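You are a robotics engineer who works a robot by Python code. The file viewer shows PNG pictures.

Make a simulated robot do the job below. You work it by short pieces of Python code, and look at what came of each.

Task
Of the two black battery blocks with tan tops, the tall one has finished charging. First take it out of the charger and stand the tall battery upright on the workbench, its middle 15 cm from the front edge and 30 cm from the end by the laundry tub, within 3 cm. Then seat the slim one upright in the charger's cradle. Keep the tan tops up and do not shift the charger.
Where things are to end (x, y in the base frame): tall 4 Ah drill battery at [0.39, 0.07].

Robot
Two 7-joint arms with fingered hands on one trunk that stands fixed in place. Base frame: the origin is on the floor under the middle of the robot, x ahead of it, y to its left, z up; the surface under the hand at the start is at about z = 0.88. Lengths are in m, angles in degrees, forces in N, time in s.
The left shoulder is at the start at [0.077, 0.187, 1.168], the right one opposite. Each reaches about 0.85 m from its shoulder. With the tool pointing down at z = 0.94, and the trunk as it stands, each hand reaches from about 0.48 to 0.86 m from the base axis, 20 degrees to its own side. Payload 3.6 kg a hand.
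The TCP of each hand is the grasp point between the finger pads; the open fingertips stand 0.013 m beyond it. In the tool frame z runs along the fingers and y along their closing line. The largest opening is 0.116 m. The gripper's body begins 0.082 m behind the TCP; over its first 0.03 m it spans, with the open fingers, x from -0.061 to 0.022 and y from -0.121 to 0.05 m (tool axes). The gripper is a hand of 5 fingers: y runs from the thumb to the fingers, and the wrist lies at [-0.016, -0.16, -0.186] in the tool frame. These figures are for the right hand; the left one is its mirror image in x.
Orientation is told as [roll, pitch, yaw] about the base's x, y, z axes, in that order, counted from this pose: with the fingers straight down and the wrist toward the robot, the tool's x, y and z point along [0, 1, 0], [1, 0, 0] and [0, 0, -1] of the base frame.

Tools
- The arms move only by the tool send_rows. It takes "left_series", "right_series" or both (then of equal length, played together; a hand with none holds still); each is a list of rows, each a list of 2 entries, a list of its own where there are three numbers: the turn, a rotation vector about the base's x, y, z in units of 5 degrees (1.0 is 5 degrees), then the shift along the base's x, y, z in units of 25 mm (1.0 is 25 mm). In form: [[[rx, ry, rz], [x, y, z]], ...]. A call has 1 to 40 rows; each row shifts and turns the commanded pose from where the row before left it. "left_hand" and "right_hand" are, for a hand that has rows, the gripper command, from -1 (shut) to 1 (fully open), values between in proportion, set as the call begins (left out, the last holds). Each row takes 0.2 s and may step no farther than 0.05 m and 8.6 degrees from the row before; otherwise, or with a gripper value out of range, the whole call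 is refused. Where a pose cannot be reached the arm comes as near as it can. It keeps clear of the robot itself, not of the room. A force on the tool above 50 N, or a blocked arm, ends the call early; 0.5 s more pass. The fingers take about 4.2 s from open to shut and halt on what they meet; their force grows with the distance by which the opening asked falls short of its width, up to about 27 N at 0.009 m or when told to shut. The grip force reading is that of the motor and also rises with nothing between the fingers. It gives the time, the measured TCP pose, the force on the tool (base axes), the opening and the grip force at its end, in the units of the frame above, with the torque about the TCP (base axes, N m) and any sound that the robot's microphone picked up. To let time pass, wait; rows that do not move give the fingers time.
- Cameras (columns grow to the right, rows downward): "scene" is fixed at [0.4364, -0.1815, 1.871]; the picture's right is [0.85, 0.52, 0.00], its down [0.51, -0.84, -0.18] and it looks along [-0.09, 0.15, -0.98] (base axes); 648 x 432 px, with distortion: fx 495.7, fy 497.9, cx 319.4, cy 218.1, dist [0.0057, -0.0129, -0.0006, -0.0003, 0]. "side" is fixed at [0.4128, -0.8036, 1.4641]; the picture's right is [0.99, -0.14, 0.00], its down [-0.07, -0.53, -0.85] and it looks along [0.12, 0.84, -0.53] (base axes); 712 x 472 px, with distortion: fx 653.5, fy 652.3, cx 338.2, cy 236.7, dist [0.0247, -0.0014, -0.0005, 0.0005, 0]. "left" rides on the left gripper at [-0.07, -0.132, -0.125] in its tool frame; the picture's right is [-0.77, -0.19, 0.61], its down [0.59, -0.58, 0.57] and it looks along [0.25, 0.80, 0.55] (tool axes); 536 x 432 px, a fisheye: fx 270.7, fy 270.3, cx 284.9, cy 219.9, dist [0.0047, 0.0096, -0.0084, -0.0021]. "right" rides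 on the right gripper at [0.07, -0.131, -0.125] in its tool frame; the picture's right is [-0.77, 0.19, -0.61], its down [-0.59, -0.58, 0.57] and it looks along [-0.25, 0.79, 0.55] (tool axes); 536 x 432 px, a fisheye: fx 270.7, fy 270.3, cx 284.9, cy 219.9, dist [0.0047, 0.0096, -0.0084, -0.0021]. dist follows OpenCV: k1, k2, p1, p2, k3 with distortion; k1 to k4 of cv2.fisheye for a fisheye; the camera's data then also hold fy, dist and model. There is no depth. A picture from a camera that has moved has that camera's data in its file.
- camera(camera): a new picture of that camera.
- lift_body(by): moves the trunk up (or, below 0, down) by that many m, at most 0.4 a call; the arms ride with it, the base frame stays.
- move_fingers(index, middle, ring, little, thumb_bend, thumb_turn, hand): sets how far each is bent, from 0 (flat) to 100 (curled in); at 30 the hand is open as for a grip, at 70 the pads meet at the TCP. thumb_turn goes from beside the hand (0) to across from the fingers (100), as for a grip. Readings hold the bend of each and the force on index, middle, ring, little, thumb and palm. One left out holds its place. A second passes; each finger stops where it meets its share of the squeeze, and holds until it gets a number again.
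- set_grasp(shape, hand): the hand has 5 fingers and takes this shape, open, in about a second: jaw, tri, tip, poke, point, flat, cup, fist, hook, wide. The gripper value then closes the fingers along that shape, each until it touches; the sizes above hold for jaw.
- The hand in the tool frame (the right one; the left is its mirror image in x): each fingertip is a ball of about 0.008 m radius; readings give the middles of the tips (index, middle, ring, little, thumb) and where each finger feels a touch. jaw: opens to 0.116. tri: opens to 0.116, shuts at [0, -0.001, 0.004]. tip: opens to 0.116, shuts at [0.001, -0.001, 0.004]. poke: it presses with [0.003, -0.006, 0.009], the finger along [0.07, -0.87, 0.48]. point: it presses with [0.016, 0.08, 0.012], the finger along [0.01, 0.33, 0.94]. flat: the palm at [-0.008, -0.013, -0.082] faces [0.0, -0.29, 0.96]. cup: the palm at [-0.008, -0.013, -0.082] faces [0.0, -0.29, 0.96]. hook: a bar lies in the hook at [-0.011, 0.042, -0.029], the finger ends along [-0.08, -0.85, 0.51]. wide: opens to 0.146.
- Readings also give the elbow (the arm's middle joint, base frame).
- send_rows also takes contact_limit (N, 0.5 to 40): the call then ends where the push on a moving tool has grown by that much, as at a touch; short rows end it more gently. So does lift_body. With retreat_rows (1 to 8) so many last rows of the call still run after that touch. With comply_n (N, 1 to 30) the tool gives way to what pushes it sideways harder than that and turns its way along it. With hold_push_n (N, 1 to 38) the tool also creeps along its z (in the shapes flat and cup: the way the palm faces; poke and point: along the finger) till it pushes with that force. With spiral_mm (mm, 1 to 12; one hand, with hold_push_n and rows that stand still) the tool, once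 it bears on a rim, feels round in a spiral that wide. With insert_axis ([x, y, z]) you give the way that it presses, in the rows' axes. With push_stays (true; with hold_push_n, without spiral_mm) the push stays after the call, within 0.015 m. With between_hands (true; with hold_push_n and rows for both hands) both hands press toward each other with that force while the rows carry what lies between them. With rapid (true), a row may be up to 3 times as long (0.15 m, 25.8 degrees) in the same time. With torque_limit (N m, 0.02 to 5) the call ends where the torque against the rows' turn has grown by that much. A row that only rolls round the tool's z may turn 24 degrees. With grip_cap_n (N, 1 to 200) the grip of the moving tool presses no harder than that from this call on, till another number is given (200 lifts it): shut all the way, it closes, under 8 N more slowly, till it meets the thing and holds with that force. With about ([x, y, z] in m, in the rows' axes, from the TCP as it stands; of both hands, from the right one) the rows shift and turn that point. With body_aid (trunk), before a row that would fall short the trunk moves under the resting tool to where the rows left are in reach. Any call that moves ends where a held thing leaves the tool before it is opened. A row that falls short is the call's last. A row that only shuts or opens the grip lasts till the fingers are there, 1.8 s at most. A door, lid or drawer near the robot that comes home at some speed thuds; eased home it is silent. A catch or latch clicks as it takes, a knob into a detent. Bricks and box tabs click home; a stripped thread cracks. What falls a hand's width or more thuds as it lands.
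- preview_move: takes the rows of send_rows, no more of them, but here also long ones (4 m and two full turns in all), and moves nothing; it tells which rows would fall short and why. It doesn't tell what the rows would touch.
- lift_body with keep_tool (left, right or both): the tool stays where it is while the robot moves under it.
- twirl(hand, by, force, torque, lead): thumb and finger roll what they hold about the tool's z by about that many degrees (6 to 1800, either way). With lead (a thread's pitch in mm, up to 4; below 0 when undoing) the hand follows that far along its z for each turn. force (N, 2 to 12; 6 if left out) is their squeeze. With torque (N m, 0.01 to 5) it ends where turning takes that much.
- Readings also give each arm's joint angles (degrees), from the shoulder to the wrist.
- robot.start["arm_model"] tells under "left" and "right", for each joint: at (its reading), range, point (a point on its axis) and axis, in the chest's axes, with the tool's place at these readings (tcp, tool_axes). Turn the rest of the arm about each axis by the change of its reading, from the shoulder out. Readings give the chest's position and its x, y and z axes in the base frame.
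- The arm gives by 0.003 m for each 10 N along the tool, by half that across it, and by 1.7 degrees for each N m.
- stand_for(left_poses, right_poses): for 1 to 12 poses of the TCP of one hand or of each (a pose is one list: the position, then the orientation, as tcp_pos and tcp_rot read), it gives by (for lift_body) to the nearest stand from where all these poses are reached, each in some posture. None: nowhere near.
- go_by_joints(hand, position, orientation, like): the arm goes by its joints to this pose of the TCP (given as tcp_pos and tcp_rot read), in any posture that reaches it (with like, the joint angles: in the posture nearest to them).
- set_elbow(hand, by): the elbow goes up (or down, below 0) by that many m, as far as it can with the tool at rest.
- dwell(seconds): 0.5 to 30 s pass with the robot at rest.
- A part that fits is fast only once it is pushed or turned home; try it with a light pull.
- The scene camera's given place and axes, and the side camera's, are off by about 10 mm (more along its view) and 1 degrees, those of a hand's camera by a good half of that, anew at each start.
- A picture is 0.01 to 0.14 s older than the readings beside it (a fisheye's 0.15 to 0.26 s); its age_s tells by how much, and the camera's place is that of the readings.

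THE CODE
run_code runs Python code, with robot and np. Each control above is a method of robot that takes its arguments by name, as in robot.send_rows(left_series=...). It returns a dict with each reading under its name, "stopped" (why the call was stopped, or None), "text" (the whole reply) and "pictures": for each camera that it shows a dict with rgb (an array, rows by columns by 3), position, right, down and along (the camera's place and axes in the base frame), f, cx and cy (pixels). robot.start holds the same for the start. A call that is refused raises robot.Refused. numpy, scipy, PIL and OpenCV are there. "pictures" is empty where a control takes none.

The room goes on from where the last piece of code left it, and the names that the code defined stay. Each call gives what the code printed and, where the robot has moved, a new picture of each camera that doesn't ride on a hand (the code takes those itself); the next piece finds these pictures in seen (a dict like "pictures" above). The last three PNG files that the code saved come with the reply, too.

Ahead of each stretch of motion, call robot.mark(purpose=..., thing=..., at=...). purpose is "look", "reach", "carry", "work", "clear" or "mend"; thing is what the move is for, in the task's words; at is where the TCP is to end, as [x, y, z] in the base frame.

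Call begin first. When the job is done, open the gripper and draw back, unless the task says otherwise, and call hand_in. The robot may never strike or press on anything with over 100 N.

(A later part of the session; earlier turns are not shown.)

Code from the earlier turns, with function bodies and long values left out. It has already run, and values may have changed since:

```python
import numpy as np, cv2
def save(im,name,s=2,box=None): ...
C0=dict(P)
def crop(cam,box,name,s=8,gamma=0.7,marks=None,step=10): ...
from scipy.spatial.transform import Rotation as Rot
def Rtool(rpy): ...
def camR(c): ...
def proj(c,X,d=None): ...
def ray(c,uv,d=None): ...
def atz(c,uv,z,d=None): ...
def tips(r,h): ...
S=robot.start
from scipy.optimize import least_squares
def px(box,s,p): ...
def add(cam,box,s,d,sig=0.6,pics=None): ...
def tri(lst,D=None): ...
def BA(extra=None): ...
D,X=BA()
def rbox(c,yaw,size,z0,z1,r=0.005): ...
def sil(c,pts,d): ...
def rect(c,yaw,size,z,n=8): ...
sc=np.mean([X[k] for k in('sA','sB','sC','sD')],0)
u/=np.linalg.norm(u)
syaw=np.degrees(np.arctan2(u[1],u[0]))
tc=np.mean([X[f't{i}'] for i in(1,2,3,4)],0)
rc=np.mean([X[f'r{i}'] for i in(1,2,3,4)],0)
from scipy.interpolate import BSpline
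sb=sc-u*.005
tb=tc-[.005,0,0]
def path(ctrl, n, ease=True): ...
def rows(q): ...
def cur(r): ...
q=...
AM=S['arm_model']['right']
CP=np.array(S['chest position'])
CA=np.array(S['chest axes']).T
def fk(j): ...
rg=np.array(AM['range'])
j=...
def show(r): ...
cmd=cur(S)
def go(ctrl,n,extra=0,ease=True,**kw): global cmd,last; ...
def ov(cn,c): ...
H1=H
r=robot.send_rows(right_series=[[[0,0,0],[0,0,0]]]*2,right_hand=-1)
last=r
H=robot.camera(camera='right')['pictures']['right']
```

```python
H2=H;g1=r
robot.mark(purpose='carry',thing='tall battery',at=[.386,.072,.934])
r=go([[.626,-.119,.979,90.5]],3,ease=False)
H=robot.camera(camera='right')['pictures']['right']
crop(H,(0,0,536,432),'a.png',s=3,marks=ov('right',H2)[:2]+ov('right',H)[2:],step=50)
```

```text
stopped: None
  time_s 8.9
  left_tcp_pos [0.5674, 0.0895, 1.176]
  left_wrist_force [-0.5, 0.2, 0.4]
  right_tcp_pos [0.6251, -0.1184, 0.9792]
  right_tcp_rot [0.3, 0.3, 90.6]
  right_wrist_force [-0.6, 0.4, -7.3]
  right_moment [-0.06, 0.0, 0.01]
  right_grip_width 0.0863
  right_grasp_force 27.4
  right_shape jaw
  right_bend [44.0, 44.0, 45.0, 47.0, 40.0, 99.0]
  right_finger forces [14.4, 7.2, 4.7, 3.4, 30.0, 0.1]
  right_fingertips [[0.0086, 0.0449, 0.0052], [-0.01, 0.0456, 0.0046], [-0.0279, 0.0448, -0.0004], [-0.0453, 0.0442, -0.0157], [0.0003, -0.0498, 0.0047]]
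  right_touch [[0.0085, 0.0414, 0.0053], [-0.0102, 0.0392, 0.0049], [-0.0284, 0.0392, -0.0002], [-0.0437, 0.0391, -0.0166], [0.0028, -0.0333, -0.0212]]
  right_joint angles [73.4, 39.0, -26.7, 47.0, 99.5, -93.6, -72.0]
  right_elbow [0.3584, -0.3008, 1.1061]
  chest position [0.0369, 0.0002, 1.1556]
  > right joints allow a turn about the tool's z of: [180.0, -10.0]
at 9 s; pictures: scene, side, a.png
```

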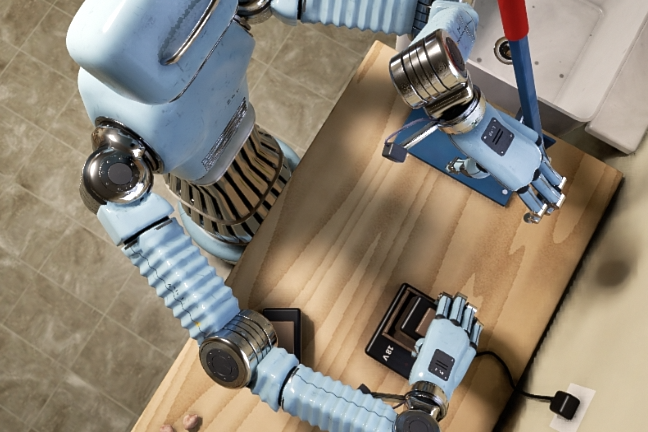

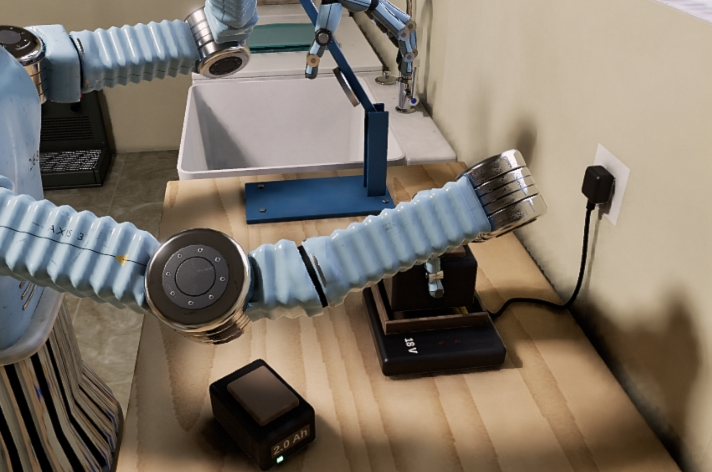

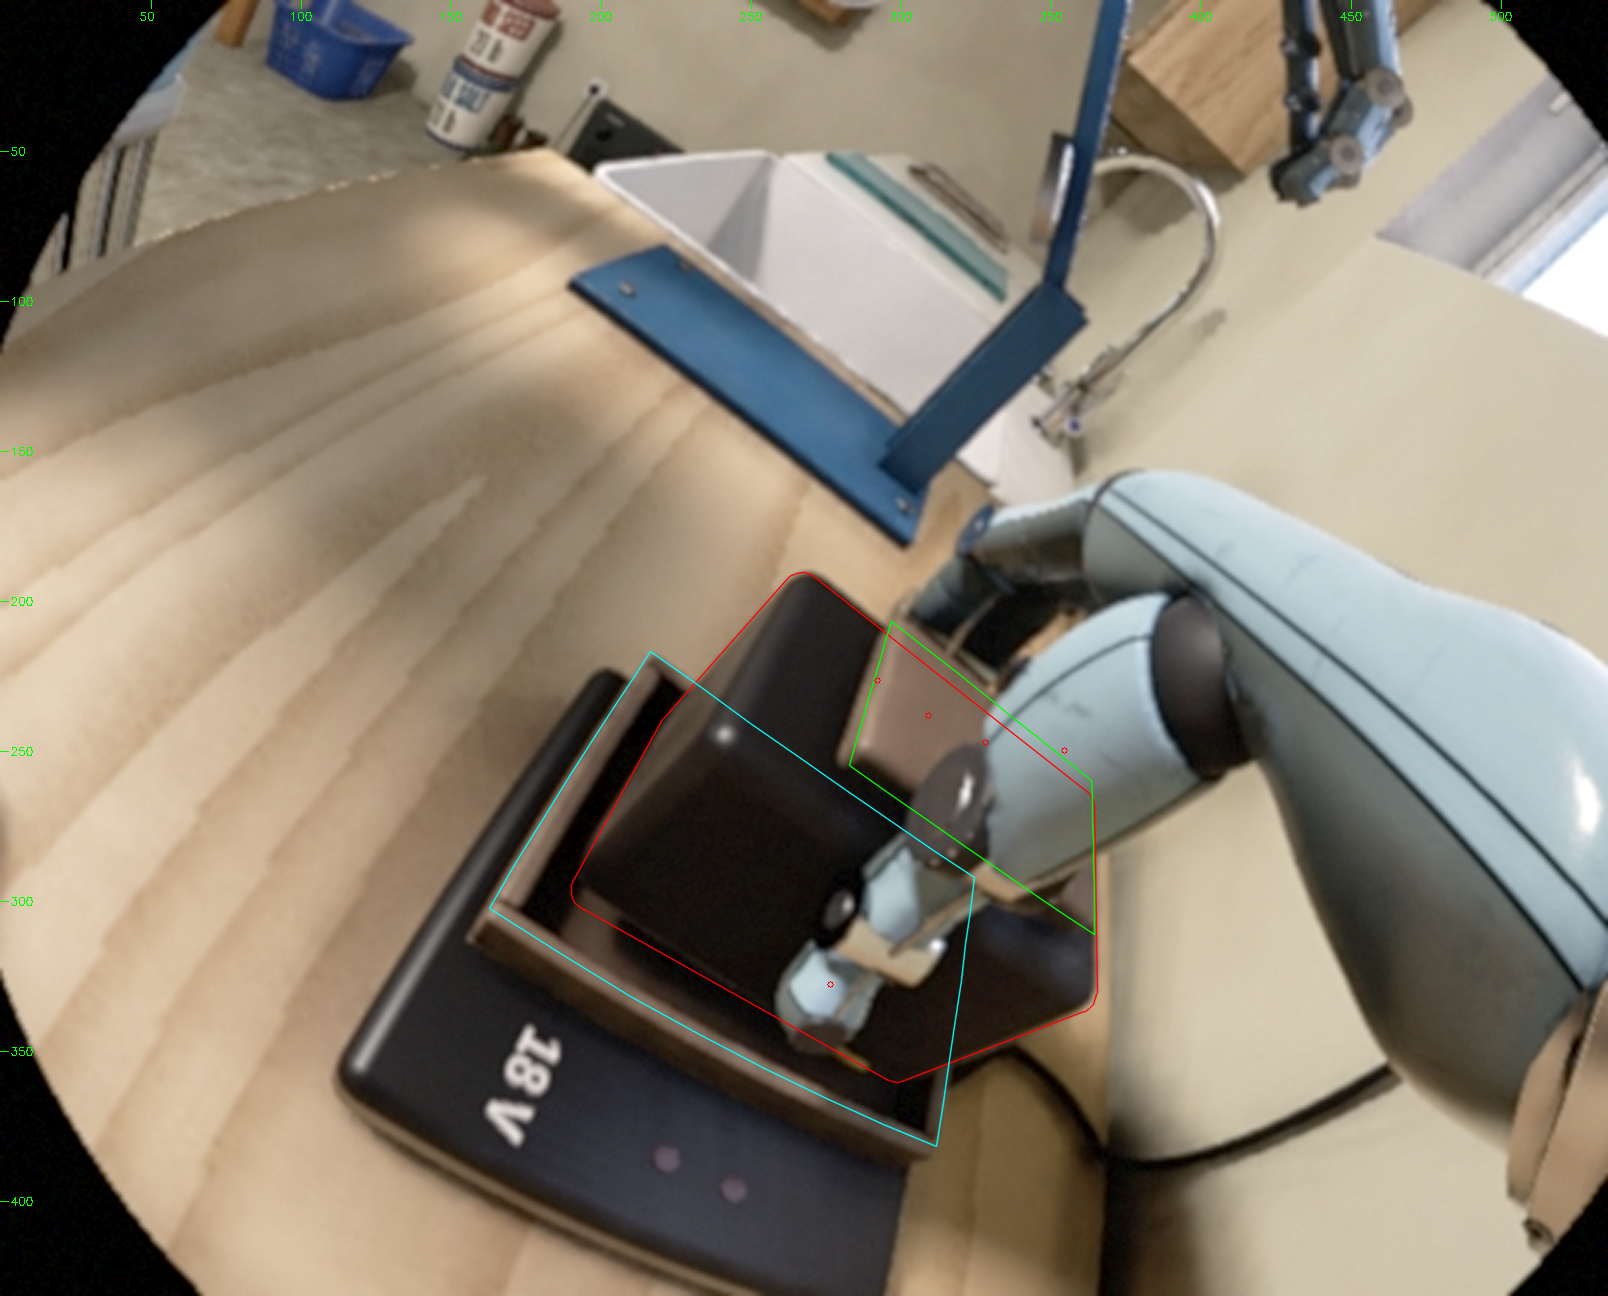

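```python
def sim(q,j,pr=2):
    j=np.array(j,float);out=[]
    Rs=Rot.from_euler('z',syaw,degrees=True).as_matrix()
    for i,p in enumerate(q):
        j0=j.copy()
        def f(j):
            t,Rm,_=fk(j);return np.r_[(t-p[:3])*1000,Rot.from_matrix(Rm@Rtool([0,0,p[3]]).T).as_rotvec()*200,(j-j0)*.02]
        s=least_squares(f,j,bounds=(rg[:,0],rg[:,1]));j=s.x;pt=fk(j)[2];e=pt[3]
        l=np.abs(Rs.T@(e-[sb[0],sb[1],.908]))-[.054,.036,.03];d=np.linalg.norm(np.maximum(l,0))
        if i%pr==0 or i==len(q)-1: print(p.round(3),j.round(0),'elbow',e.round(3),'d slim',round(d,3),'wrist',pt[5].round(2))
    return j
for yw in(90.5,70,55):
    q=path([cmd,[.626,-.119,1.025,90.5],[.387,.07,1.0,yw],[.387,.07,.934,yw]],16)
    print(yw);sim(q,last['right_joint angles'],4)
    print(robot.preview_move(right_series=rows(q))['text'])
```

```text
90.5
[ 0.626 -0.119  0.979 90.5  ] [ 73.  39. -27.  47. 100. -93. -72.] elbow [ 0.362 -0.306  1.105] d slim 0.168 wrist [ 0.64 -0.28  1.17]
[ 0.578 -0.081  1.014 90.5  ] [ 68.  43. -24.  71. 101. -91. -55.] elbow [ 0.345 -0.332  1.088] d slim 0.155 wrist [ 0.6  -0.24  1.2 ]
[ 0.499 -0.019  1.012 90.5  ] [ 61.  43. -25.  96.  99. -84. -36.] elbow [ 0.327 -0.345  1.057] d slim 0.135 wrist [ 0.52 -0.18  1.2 ]
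[ 0.423  0.042  0.99  90.5  ] [ 57.  40. -29. 115.  90. -77. -20.] elbow [ 0.319 -0.336  1.029] d slim 0.112 wrist [ 0.44 -0.12  1.18]
[ 0.387  0.07   0.934 90.5  ] [ 51.  37. -36. 120.  80. -73. -17.] elbow [ 0.301 -0.328  0.992] d slim 0.094 wrist [ 0.4  -0.09  1.12]
every row is in reach
right fingertips at the last pose, as now bent (base frame): [[0.377, 0.115, 0.928], [0.395, 0.116, 0.928], [0.413, 0.116, 0.933], [0.429, 0.115, 0.949], [0.386, 0.02, 0.928]]
70
[ 0.626 -0.119  0.979 90.5  ] [ 73.  39. -27.  47. 100. -93. -72.] elbow [ 0.362 -0.306  1.105] d slim 0.168 wrist [ 0.64 -0.28  1.17]
[ 0.578 -0.081  1.014 86.383] [ 66.  44. -24.  75. 100. -88. -50.] elbow [ 0.339 -0.341  1.083] d slim 0.153 wrist [ 0.58 -0.24  1.2 ]
[ 0.5   -0.019  1.012 79.668] [ 58.  46. -24. 104.  92. -78. -23.] elbow [ 0.314 -0.361  1.053] d slim 0.141 wrist [ 0.49 -0.18  1.2 ]
[ 0.423  0.041  0.99  73.112] [ 55.  43. -30. 125.  75. -75.   3.] elbow [ 0.309 -0.349  1.026] d slim 0.119 wrist [ 0.39 -0.12  1.18]
[ 0.387  0.07   0.934 70.   ] [ 48.  38. -38. 132.  59. -73.  12.] elbow [ 0.29  -0.335  0.984] d slim 0.1 wrist [ 0.35 -0.09  1.12]
every row is in reach
right fingertips at the last pose, as now bent (base frame): [[0.394, 0.116, 0.928], [0.411, 0.11, 0.928], [0.428, 0.103, 0.933], [0.442, 0.097, 0.949], [0.369, 0.024, 0.928]]
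55
[ 0.626 -0.119  0.979 90.5  ] [ 73.  39. -27.  47. 100. -93. -72.] elbow [ 0.362 -0.306  1.105] d slim 0.168 wrist [ 0.64 -0.28  1.17]
[ 0.578 -0.081  1.014 83.323] [ 65.  45. -24.  78.  99. -86. -46.] elbow [ 0.334 -0.347  1.079] d slim 0.153 wrist [ 0.58 -0.24  1.2 ]
[ 0.5   -0.02   1.012 71.831] [ 57.  47. -24. 110.  86. -76. -13.] elbow [ 0.307 -0.369  1.051] d slim 0.146 wrist [ 0.47 -0.18  1.2 ]
[ 0.424  0.04   0.991 60.57 ] [ 54.  42. -31. 132.  63. -79.  20.] elbow [ 0.309 -0.347  1.023] d slim 0.116 wrist [ 0.36 -0.11  1.18]
[ 0.387  0.07   0.934 55.   ] [ 48.  35. -42. 138.  42. -81.  32.] elbow [ 0.293 -0.322  0.978] d slim 0.089 wrist [ 0.31 -0.07  1.12]
every row is in reach
right fingertips at the last pose, as now bent (base frame): [[0.405, 0.112, 0.929], [0.42, 0.101, 0.929], [0.434, 0.091, 0.934], [0.447, 0.081, 0.95], [0.357, 0.029, 0.929]]
at 9 s; pictures: scene, side
```

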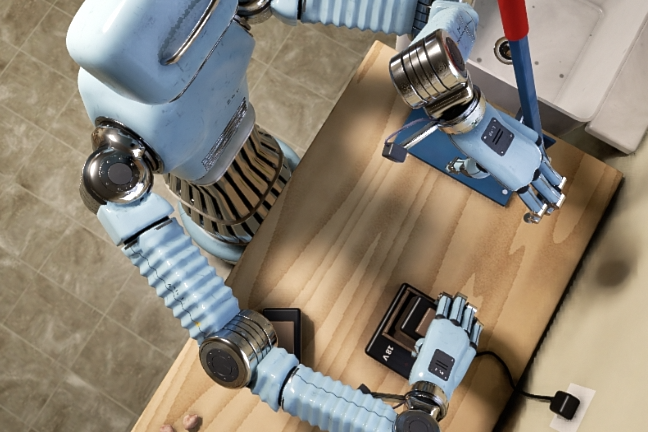

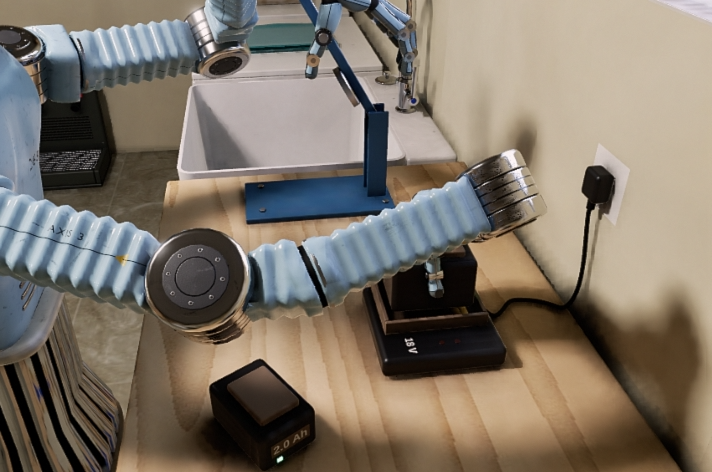

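```python
r=go([[.626,-.119,1.03,90.5],[.387,.069,1.0,90.5],[.387,.069,.952,90.5]],15)
H=robot.camera(camera='right')['pictures']['right']
crop(H,(0,0,536,432),'a.png',s=2,marks=ov('right',H2)[:2],step=50)
```

```text
stopped: stopped in row 11 (right hand): the held thing left the tool; the commanded pose is now the measured one
  time_s 11.4
  left_tcp_pos [0.5682, 0.0909, 1.1769]
  left_wrist_force [-0.8, -0.5, 0.4]
  right_tcp_pos [0.4351, 0.0296, 1.0008]
  right_tcp_rot [0.0, 0.4, 90.3]
  right_wrist_force [-0.5, 0.4, 0.3]
  right_moment [-0.01, 0.0, -0.01]
  right_grip_width 0.0408
  right_grasp_force 0.1
  right_shape jaw
  right_bend [60.0, 56.0, 52.0, 51.0, 54.0, 100.0]
  right_finger forces [0.0, 0.1, 0.0, 0.0, 0.0, 0.1]
  right_fingertips [[0.0092, 0.022, 0.0043], [-0.0105, 0.029, 0.0042], [-0.0264, 0.0348, 0.0], [-0.0443, 0.0392, -0.0175], [0.0004, -0.0309, 0.0047]]
  right_joint angles [58.9, 42.9, -29.9, 111.7, 93.6, -76.9, -22.5]
  right_elbow [0.319, -0.3403, 1.0453]
  chest position [0.0355, -0.0006, 1.1566]
  > right joints allow a turn about the tool's z of: [160.0, -90.0]
  > stopped in row 11 (right hand): the held thing left the tool; the commanded pose is now the measured one
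at 12 s; pictures: scene, side, a.png
```

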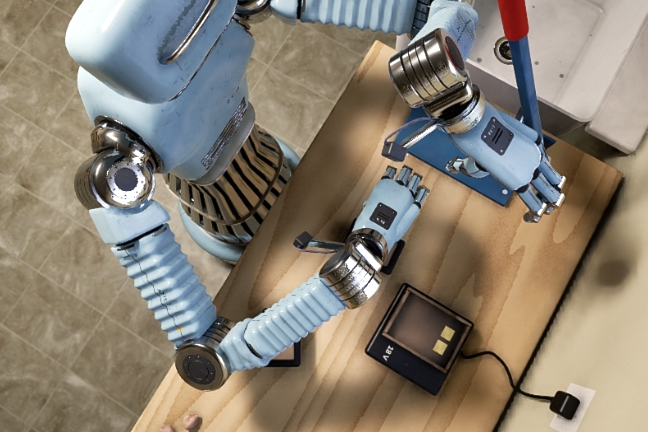

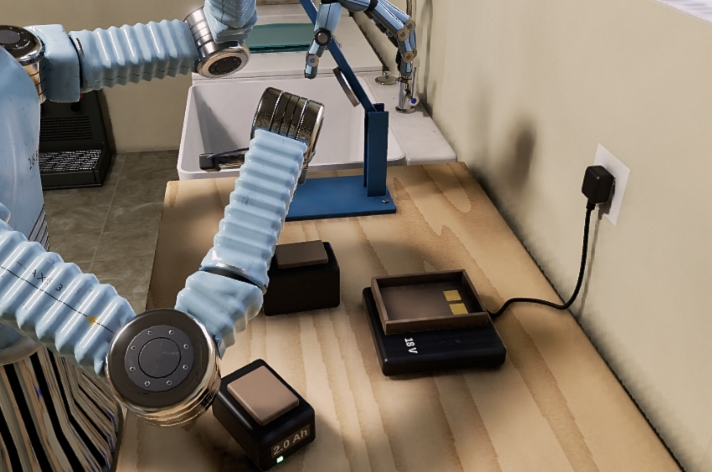

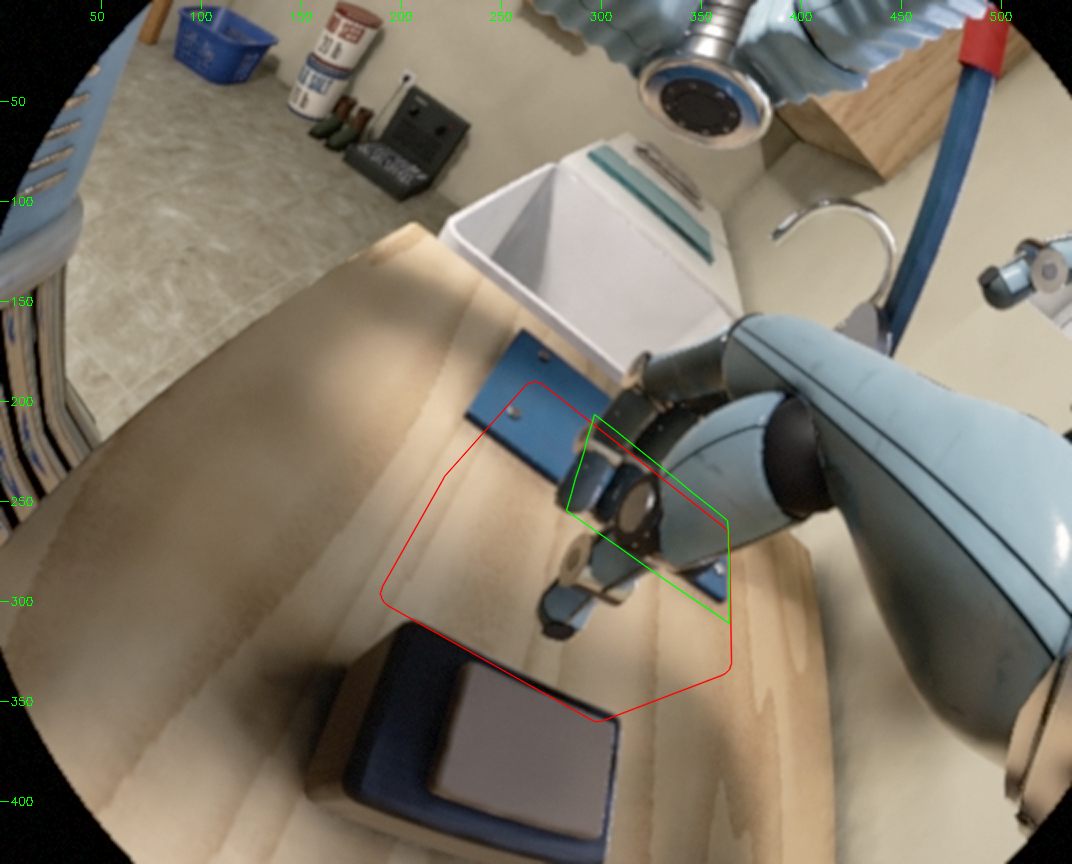

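```python
H3=robot.camera(camera='right')['pictures']['right'];C1=dict(seen);r3=last
def tool_plane(c,uv,r,x,d):
    o,v=ray(c,uv,d);Rm=Rtool(r['right_tcp_rot']);o=Rm.T@(o-r['right_tcp_pos']);v=Rm.T@v
    return o+v*(x-o[0])/v[0]
for n,p,x in[('tip',(143,1098),0),('tip in',(194,1098),0),('dist in',(198,1050),0),('IP',(156,1005),-.011),('prox in',(222,965),0),('prox in2',(250,900),0),('MCP',(240,815),-.014)]:
    print(n,tool_plane(C0['side'],px((240,0),5,p),S,x,D['side']))
for nm,c,rr,ip,mcp,s in[(30,H1,dict(right_tcp_pos=[0.6252,-0.1179,1.0199],right_tcp_rot=[0,.4,90.5]),(832,1008),(942,868),3),(40,H2,g1,(840,910),(935,815),3),(54,H3,r3,(572,560),(630,503),2)]:
    print(nm,'IP',tool_plane(c,px((0,0),s,ip),rr,.011,D['right']),'MCP',tool_plane(c,px((0,0),s,mcp),rr,.014,D['right']))
crop(H3,(140,200,380,432),'a.png',s=5,gamma=.55)
crop(C1['side'],(250,230,360,325),'b.png',s=9,gamma=.5)
crop(C1['scene'],(355,275,485,405),'c.png',marks=ov('scene',C1['scene'])[2:3])
```

```text
tip [ 0.     -0.0675  0.0051]
tip in [ 0.     -0.0593  0.0058]
dist in [ 0.     -0.0581 -0.0031]
IP [-0.011  -0.0646 -0.0181]
prox in [ 0.     -0.0536 -0.0184]
prox in2 [ 0.     -0.0486 -0.0296]
MCP [-0.014  -0.0503 -0.0512]
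30 IP [ 0.011  -0.0676 -0.0176] MCP [ 0.014  -0.0532 -0.0449]
40 IP [ 0.011  -0.0461 -0.014 ] MCP [ 0.014  -0.0416 -0.0428]
54 IP [ 0.011  -0.0256 -0.0135] MCP [ 0.014  -0.0238 -0.0424]
at 13 s; pictures: a.png, b.png, c.png
```

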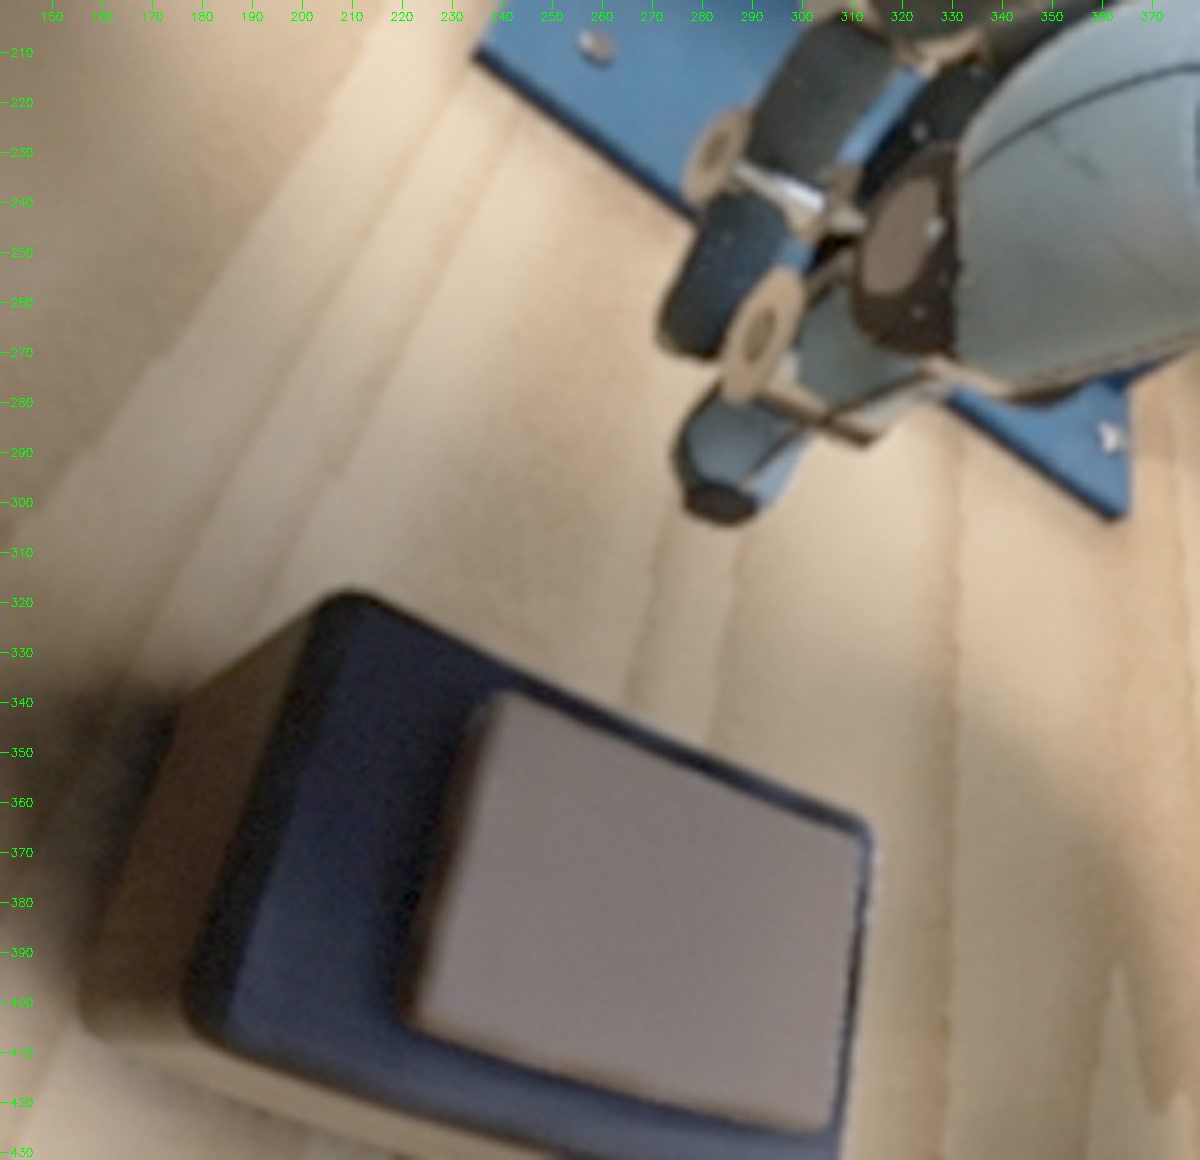

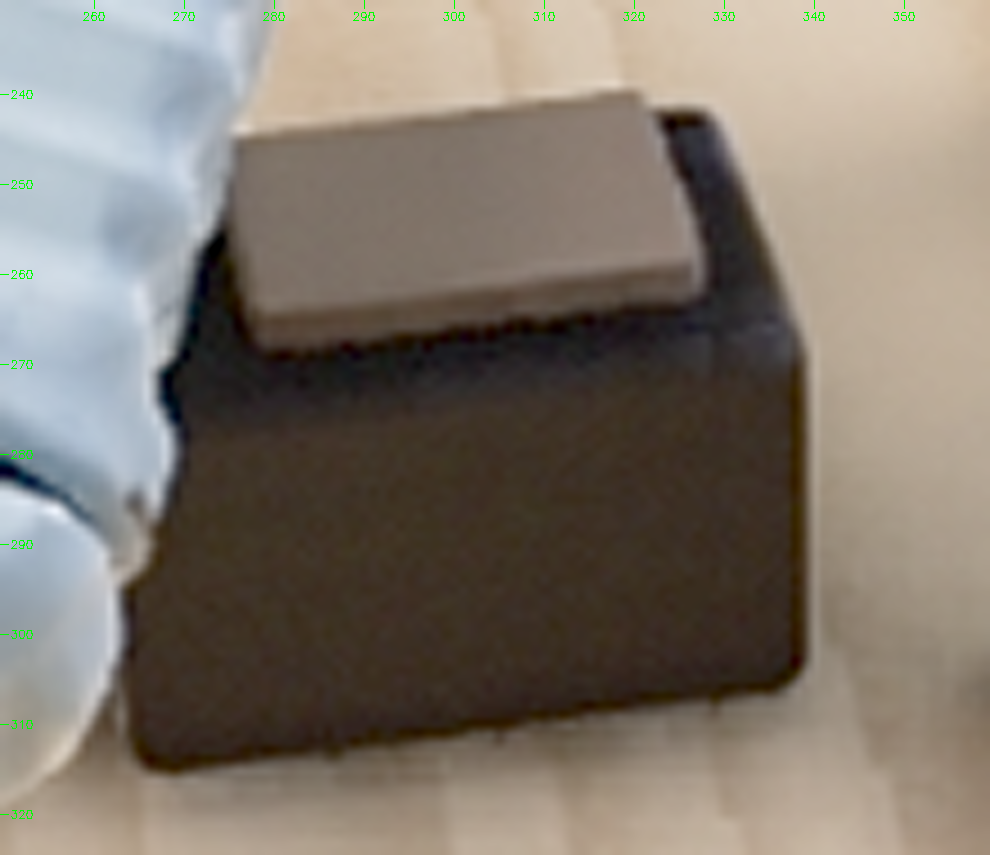

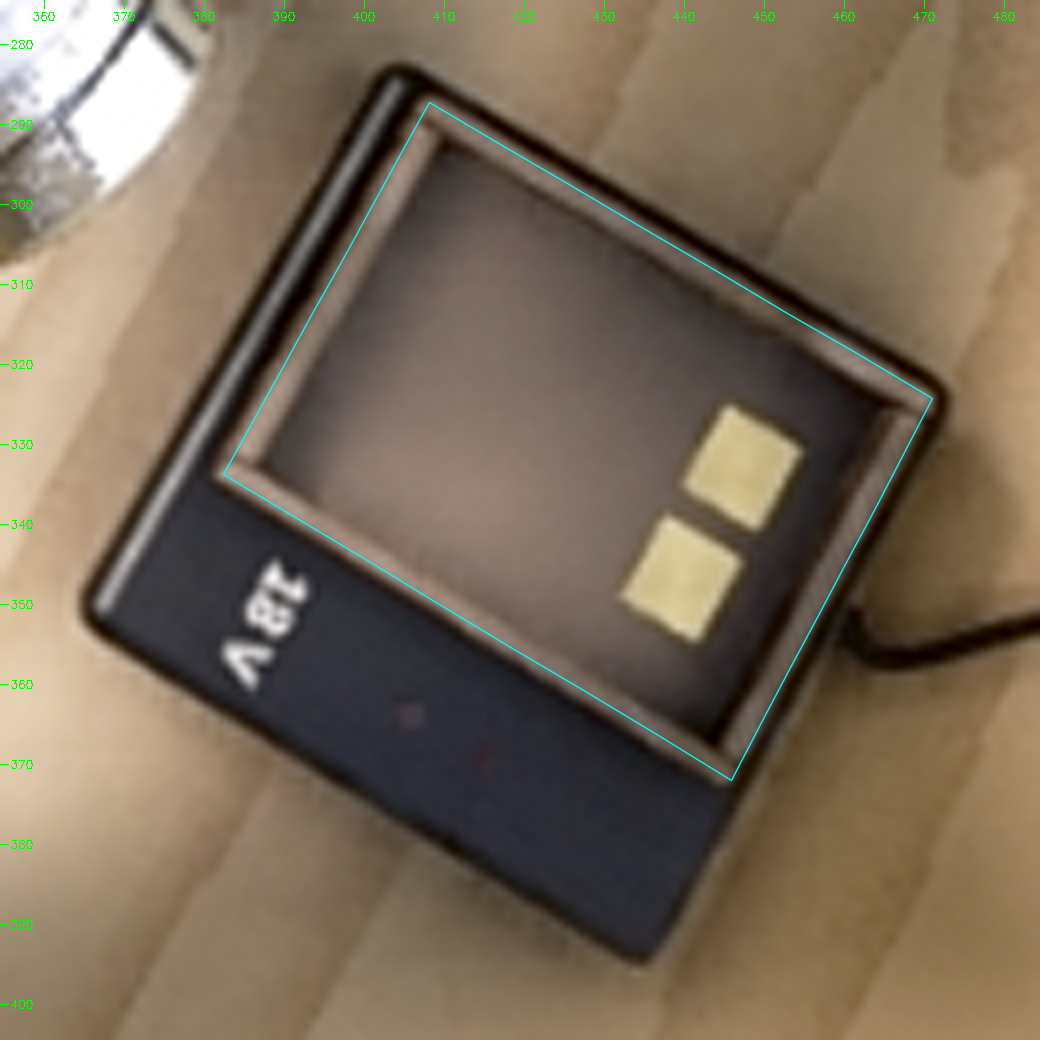

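```python
hp=dict(t1=(497,688),t2=(864,843),t3=(828,1135),t4=(413,1024));sp=dict(t2=(640,90),t3=(702,260),t4=(250,315))
for k in sp: print(k,tri([('right',H3,px((140,200),5,hp[k])),('side',C1['side'],px((250,230),9,sp[k]))],D))
Q=np.array([atz(H3,px((140,200),5,hp[k]),.9605,D['right']) for k in hp]);print(Q)
tc2=Q.mean(0);u2=Q[1]+Q[2]-Q[0]-Q[3];u2/=np.linalg.norm(u2);ty=np.degrees(np.arctan2(u2[1],u2[0]));tb2=tc2-.005*u2;print(tb2,ty)
def Rp(p): return Rtool([0,-p[4],p[3]])
def path(ctrl,n,ease=True):
    ctrl=np.array(ctrl,float);m=len(ctrl);k=min(2,m-1)
    t=np.r_[[0]*k,np.linspace(0,1,m-k+1),[1]*k];q=BSpline(t,ctrl,k)(np.linspace(0,1,600))
    dl=np.linalg.norm(np.diff(q,axis=0)*[1,1,1,.004,.004],axis=1);s=np.r_[0,np.cumsum(dl)]
    w=np.ones(n)
    if ease=='soft': w=np.minimum(1,np.sin(np.pi*(np.arange(n)+.6)/(n+.2))*1.3)
    elif ease and n>=5: w[0]=w[-1]=.35;w[1]=w[-2]=.7
    a=np.r_[0,np.cumsum(w)]/w.sum()*s[-1]
    return np.array([np.interp(a,s,q[:,i]) for i in range(5)]).T
def rows(q): return [[[float(v) for v in Rot.from_matrix(Rp(b)@Rp(a).T).as_rotvec(degrees=True)/5],[float(v) for v in (b-a)[:3]/.025]] for a,b in zip(q[:-1],q[1:])]
def cur(r): return np.r_[r['right_tcp_pos'],r['right_tcp_rot'][2],-r['right_tcp_rot'][1]]
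cmd=cur(last)
def sim(q,j,pr=2,up=0):
    j=np.array(j,float);Rs=Rot.from_euler('z',syaw,degrees=True).as_matrix()
    for i,p in enumerate(q):
        j0=j.copy();ez=fk(j)[2][3][2]+up
        def f(j):
            t,Rm,pt=fk(j);return np.r_[(t-p[:3])*1000,Rot.from_matrix(Rm@Rp(p).T).as_rotvec()*200,(j-j0)*.02,(pt[3][2]-ez)*300*(i==0)]
        s=least_squares(f,j,bounds=(rg[:,0],rg[:,1]));j=s.x;pt=fk(j)[2];e=pt[3]
        l=np.abs(Rs.T@(e-[sb[0],sb[1],.908]))-[.054,.036,.03];d=np.linalg.norm(np.maximum(l,0))
        if i%pr==0 or i==len(q)-1: print(p.round(3),j.round(0),'elbow',e.round(3),'d slim',round(d,3),'wrist',pt[5].round(2))
    return j
G=np.r_[tb2[:2]-.004*u2[:2]+[0,.001],.919,90+ty,17]
E=np.array([.387,.072,.919,90+ty,17])
for up in(0,.06,.09):
    print(up);sim(np.r_[path([cmd,G+[0,0,.085,0,0]],4),path([G+[0,0,.085,0,0],G],4)[1:],path([G,E],4)[1:]],last['right_joint angles'],4,up)
```

```text
t2 [ 0.4988 -0.0123  0.9602]
t3 [ 0.5025 -0.0617  0.9598]
t4 [ 0.4337 -0.0672  0.9604]
[[ 0.4302 -0.0171  0.9605]
 [ 0.4994 -0.0119  0.9605]
 [ 0.5025 -0.0616  0.9605]
 [ 0.4347 -0.0669  0.9605]]
[ 0.4617 -0.0398  0.9605] 4.392987644589421
0
[ 0.435  0.03   1.001 90.3   -0.4  ] [ 59.  43. -30. 112.  93. -77. -22.] elbow [ 0.322 -0.345  1.046] d slim 0.127 wrist [ 0.45 -0.13  1.19]
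[ 0.458 -0.039  1.004 94.393 17.   ] [ 44.  45. -15. 102. 111. -79. -48.] elbow [ 0.27  -0.377  1.001] d slim 0.143 wrist [ 0.49 -0.24  1.14]
[ 0.458 -0.039  0.919 94.393 17.   ] [ 37.  41. -18.  98. 107. -76. -59.] elbow [ 0.243 -0.369  0.965] d slim 0.15 wrist [ 0.49 -0.24  1.05]
[ 0.387  0.072  0.919 94.393 17.   ] [ 36.  34. -28. 115.  90. -66. -40.] elbow [ 0.243 -0.333  0.936] d slim 0.128 wrist [ 0.42 -0.13  1.05]
0.06
[ 0.435  0.03   1.001 90.3   -0.4  ] [ 68.  53. -44. 113. 102. -63. -24.] elbow [ 0.323 -0.374  1.105] d slim 0.186 wrist [ 0.45 -0.13  1.19]
[ 0.458 -0.039  1.004 94.393 17.   ] [ 49.  56. -28. 102. 122. -67. -54.] elbow [ 0.268 -0.412  1.052] d slim 0.187 wrist [ 0.49 -0.24  1.14]
[ 0.458 -0.039  0.919 94.393 17.   ] [ 42.  52. -32.  99. 119. -65. -64.] elbow [ 0.251 -0.404  1.013] d slim 0.175 wrist [ 0.49 -0.24  1.05]
[ 0.387  0.072  0.919 94.393 17.   ] [ 45.  46. -42. 116. 100. -50. -42.] elbow [ 0.268 -0.374  0.995] d slim 0.141 wrist [ 0.42 -0.13  1.05]
0.09
[ 0.435  0.03   1.001 90.3   -0.4  ] [ 73.  58. -52. 113. 107. -57. -26.] elbow [ 0.322 -0.382  1.135] d slim 0.216 wrist [ 0.45 -0.13  1.19]
[ 0.458 -0.039  1.004 94.393 17.   ] [ 53.  61. -36. 103. 128. -62. -58.] elbow [ 0.268 -0.423  1.079] d slim 0.208 wrist [ 0.49 -0.24  1.14]
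[ 0.458 -0.039  0.919 94.393 17.   ] [ 46.  57. -39.  99. 125. -59. -68.] elbow [ 0.256 -0.415  1.037] d slim 0.188 wrist [ 0.49 -0.24  1.05]
[ 0.387  0.072  0.919 94.393 17.   ] [ 50.  51. -51. 116. 106. -42. -44.] elbow [ 0.28  -0.387  1.028] d slim 0.154 wrist [ 0.42 -0.13  1.05]
at 13 s; pictures: none, as the robot has not moved
```

```python
crop(C1['scene'],(120,340,320,432),'a.png',s=7,gamma=.8)
for z in(.88,.92,.96): print(atz(C1['scene'],(190,421),z,D['scene']),atz(C1['scene'],(166,429),z,D['scene']))
print(proj(C0['right'],atz(C1['scene'],(190,421),.92,D['scene']),D['right']))
```

```text
[ 0.332  -0.5038  0.88  ] [ 0.3004 -0.54    0.88  ]
[ 0.3364 -0.4912  0.92  ] [ 0.306 -0.526  0.92 ]
[ 0.3407 -0.4787  0.96  ] [ 0.3117 -0.512   0.96  ]
[[231.6438 474.9411]]
at 13 s; pictures: a.png
```

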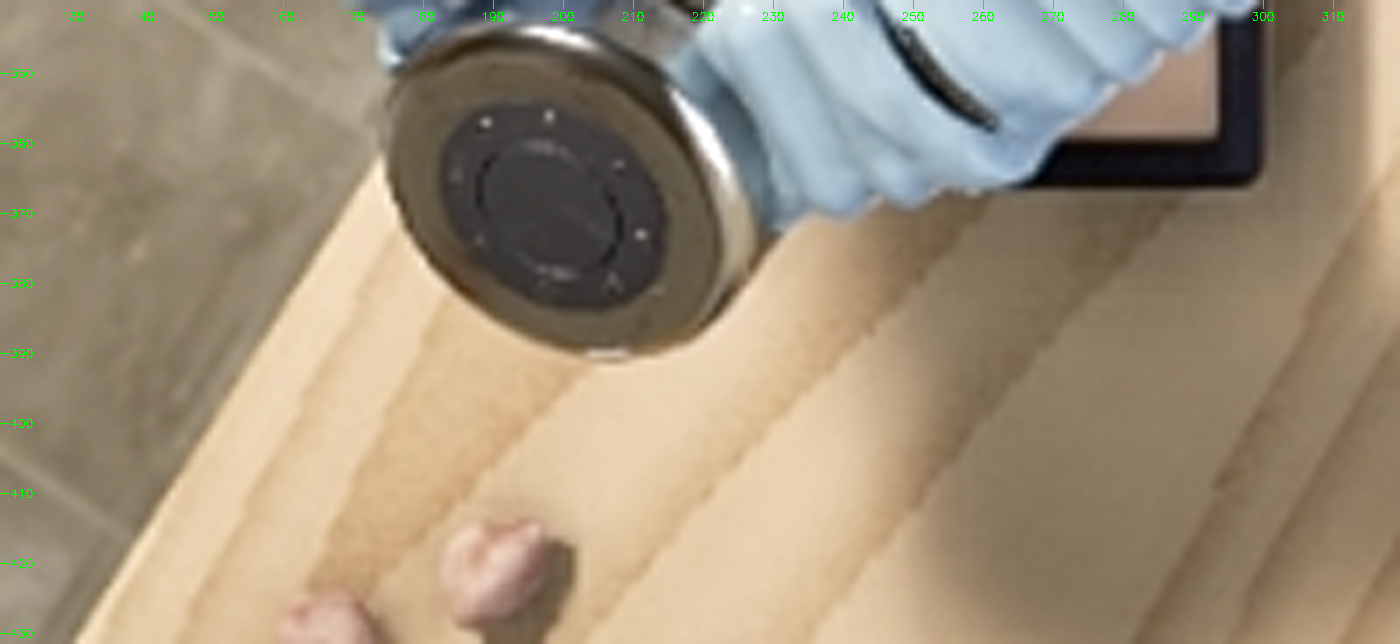

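```python
robot.mark(purpose='mend',thing='tall battery',at=[float(v) for v in G[:3]])
r=go([G+[0,0,.087,0,0]],10,right_hand=1)
r=robot.set_elbow(hand='right',by=.07);last=r;show(r)
H=robot.camera(camera='right')['pictures']['right']
def ovb(cn,c,b,yaw,z0,h):
    d=D[cn];t=np.array(b[:2])+.005*np.array([np.cos(np.radians(yaw)),np.sin(np.radians(yaw))])
    return [(sil(c,rbox(b,yaw,(.108,.072),z0,z0+h),d),(255,0,0)),(proj(c,rect(t,yaw,(.07,.05),z0+h+.008),d),(0,255,0))]
crop(H,(0,0,536,432),'a.png',s=2,marks=ovb('right',H,tb2,ty,.878,.074),step=50)
```

```text
stopped: None
  time_s 15.1
  left_tcp_pos [0.5685, 0.0905, 1.177]
  left_wrist_force [-0.2, -0.1, 0.1]
  right_tcp_pos [0.4589, -0.0384, 1.0061]
  right_tcp_rot [-0.1, -17.1, 94.7]
  right_wrist_force [0.8, 0.9, -0.6]
  right_moment [0.03, 0.02, -0.02]
  right_grip_width 0.1162
  right_grasp_force 0.1
  right_shape jaw
  right_bend [30.0, 30.0, 30.0, 31.0, 30.0, 98.0]
  right_finger forces [0.0, 0.1, 0.0, 0.0, 0.0, 0.1]
  right_fingertips [[0.0082, 0.0655, 0.0052], [-0.0105, 0.0662, 0.0054], [-0.0272, 0.0669, 0.0002], [-0.0442, 0.0665, -0.0198], [0.0006, -0.067, 0.004]]
  right_joint angles [45.0, 45.3, -15.3, 101.3, 111.6, -78.3, -48.8]
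  right_elbow [0.2718, -0.3763, 1.0069]
  chest position [0.0358, -0.001, 1.1566]
  > right joints allow a turn about the tool's z of: [100.0, -130.0]
stopped: None
  time_s 16.1
  left_tcp_pos [0.5685, 0.0905, 1.1768]
  left_wrist_force [0.8, 0.4, 0.4]
  right_tcp_pos [0.4586, -0.038, 1.0059]
  right_tcp_rot [0.0, -17.0, 94.6]
  right_wrist_force [0.3, 0.0, -0.2]
  right_moment [-0.01, 0.0, 0.01]
  right_grip_width 0.1162
  right_grasp_force 0.1
  right_shape jaw
  right_bend [30.0, 30.0, 30.0, 31.0, 30.0, 98.0]
  right_finger forces [0.0, 0.0, 0.0, 0.0, 0.0, 0.1]
  right_fingertips [[0.0082, 0.0655, 0.0052], [-0.0105, 0.0662, 0.0054], [-0.0272, 0.0669, 0.0002], [-0.0442, 0.0665, -0.0198], [0.0006, -0.067, 0.004]]
  right_joint angles [53.4, 60.6, -35.5, 101.9, 128.2, -62.5, -58.2]
  right_elbow [0.2685, -0.421, 1.076]
  chest position [0.0358, -0.0009, 1.1565]
at 16 s; pictures: scene, side, a.png
```

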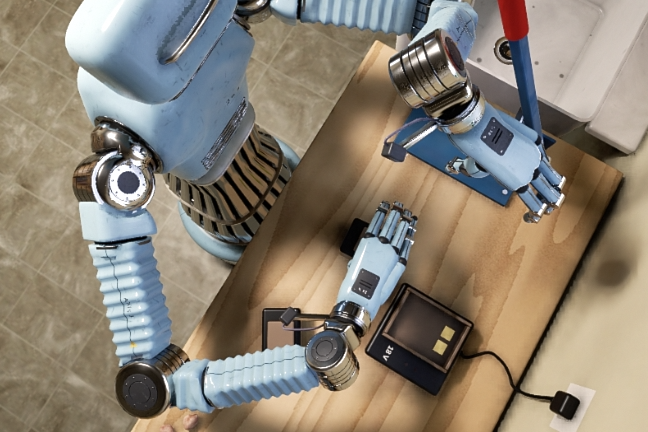

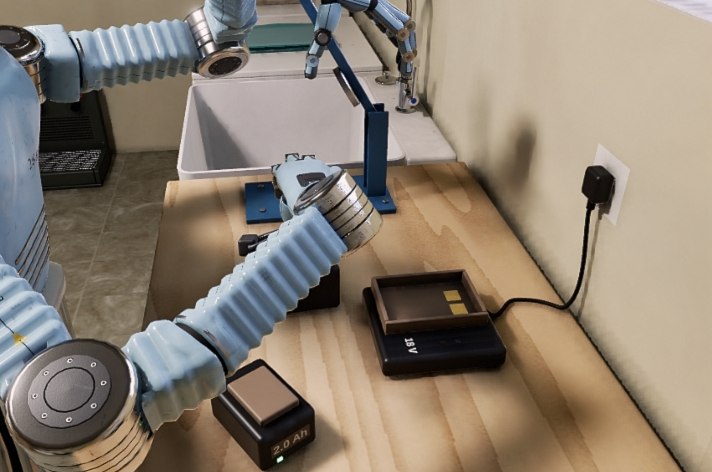

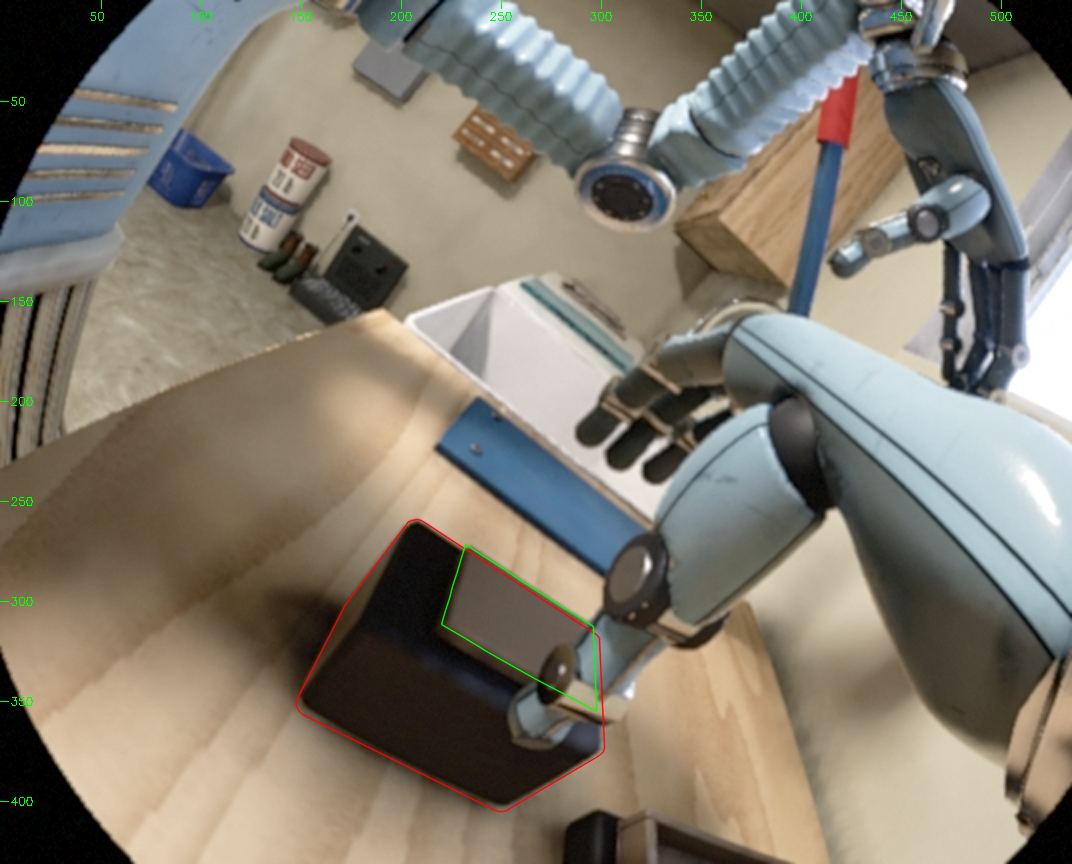

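```python
r=go([G+[0,-.001,.001,0,0]],8,ease='soft')
r=robot.send_rows(right_series=[[[0,0,0],[0,0,0]]]*2,right_hand=-1);last=r;show(r)
def touch(r): return [None if t is None else (np.array(r['right_tcp_pos'])+Rtool(r['right_tcp_rot'])@np.array(t)).round(4) for t in r.get('right_touch',[])]
print(tips(r,'right'));print(touch(r))
H=robot.camera(camera='right')['pictures']['right'];H4=H;g2=r
crop(H,(100,120,450,432),'a.png',s=4,marks=ovb('right',H,tb2,ty,.878,.074),step=50)
```

```text
stopped: None
  time_s 18.1
  left_tcp_pos [0.5684, 0.0906, 1.1771]
  left_wrist_force [0.0, 0.7, -0.6]
  right_tcp_pos [0.4593, -0.0407, 0.9185]
  right_tcp_rot [0.0, -17.0, 94.6]
  right_wrist_force [-0.4, -0.4, -0.3]
  right_moment [0.0, 0.01, 0.02]
  right_grip_width 0.1162
  right_grasp_force 0.1
  right_shape jaw
  right_bend [30.0, 30.0, 30.0, 31.0, 30.0, 98.0]
  right_finger forces [0.1, 0.0, 0.0, 0.1, 0.0, 0.1]
  right_fingertips [[0.0082, 0.0655, 0.0052], [-0.0105, 0.0662, 0.0054], [-0.0272, 0.0669, 0.0002], [-0.0442, 0.0665, -0.0198], [0.0006, -0.067, 0.004]]
  right_joint angles [46.1, 56.2, -38.7, 97.8, 124.9, -60.6, -68.0]
  right_elbow [0.2576, -0.4136, 1.0375]
  chest position [0.0359, -0.0008, 1.1561]
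  > right joints allow a turn about the tool's z of: [30.0, -130.0]
stopped: None
  time_s 20.5
  left_tcp_pos [0.5672, 0.0893, 1.1767]
  left_wrist_force [-0.4, -0.6, -0.4]
  right_tcp_pos [0.4592, -0.041, 0.9188]
  right_tcp_rot [0.0, -17.1, 94.9]
  right_wrist_force [-0.1, -0.4, 0.6]
  right_mean force [-0.02, 0.22, -0.05]
  right_moment [0.09, -0.02, 0.1]
  right_grip_width 0.0842
  right_grasp_force 27.0
  right_shape jaw
  right_bend [45.0, 45.0, 45.0, 42.0, 39.0, 99.0]
  right_finger forces [14.8, 8.9, 4.0, 0.6, 28.3, 0.0]
  right_fingertips [[0.0078, 0.0434, 0.005], [-0.0107, 0.0436, 0.006], [-0.0278, 0.0444, 0.0], [-0.0436, 0.0516, -0.0157], [0.0, -0.0484, 0.0058]]
  right_touch [[0.0074, 0.0385, 0.0029], [-0.0104, 0.0396, 0.0031], [-0.0279, 0.0397, -0.0024], [-0.0451, 0.045, -0.0201], [0.0017, -0.034, -0.0114]]
  right_joint angles [46.0, 56.2, -38.6, 97.8, 125.0, -60.7, -68.2]
  right_elbow [0.2571, -0.4138, 1.0363]
  chest position [0.0358, -0.001, 1.1561]
  > right joints allow a turn about the tool's z of: [30.0, -130.0]
[[ 0.4478  0.0011  0.9268]
 [ 0.4662  0.0032  0.9259]
 [ 0.4833  0.0037  0.9319]
 [ 0.4988  0.0073  0.949 ]
 [ 0.463  -0.0854  0.899 ]]
[array([ 0.4486, -0.0041,  0.9273]), array([ 0.4663, -0.0015,  0.9275]), array([ 0.4838, -0.0015,  0.9328]), array([ 0.501 , -0.0002,  0.9512]), array([ 0.4606, -0.0769,  0.9197])]
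at 21 s; pictures: scene, side, a.png
```

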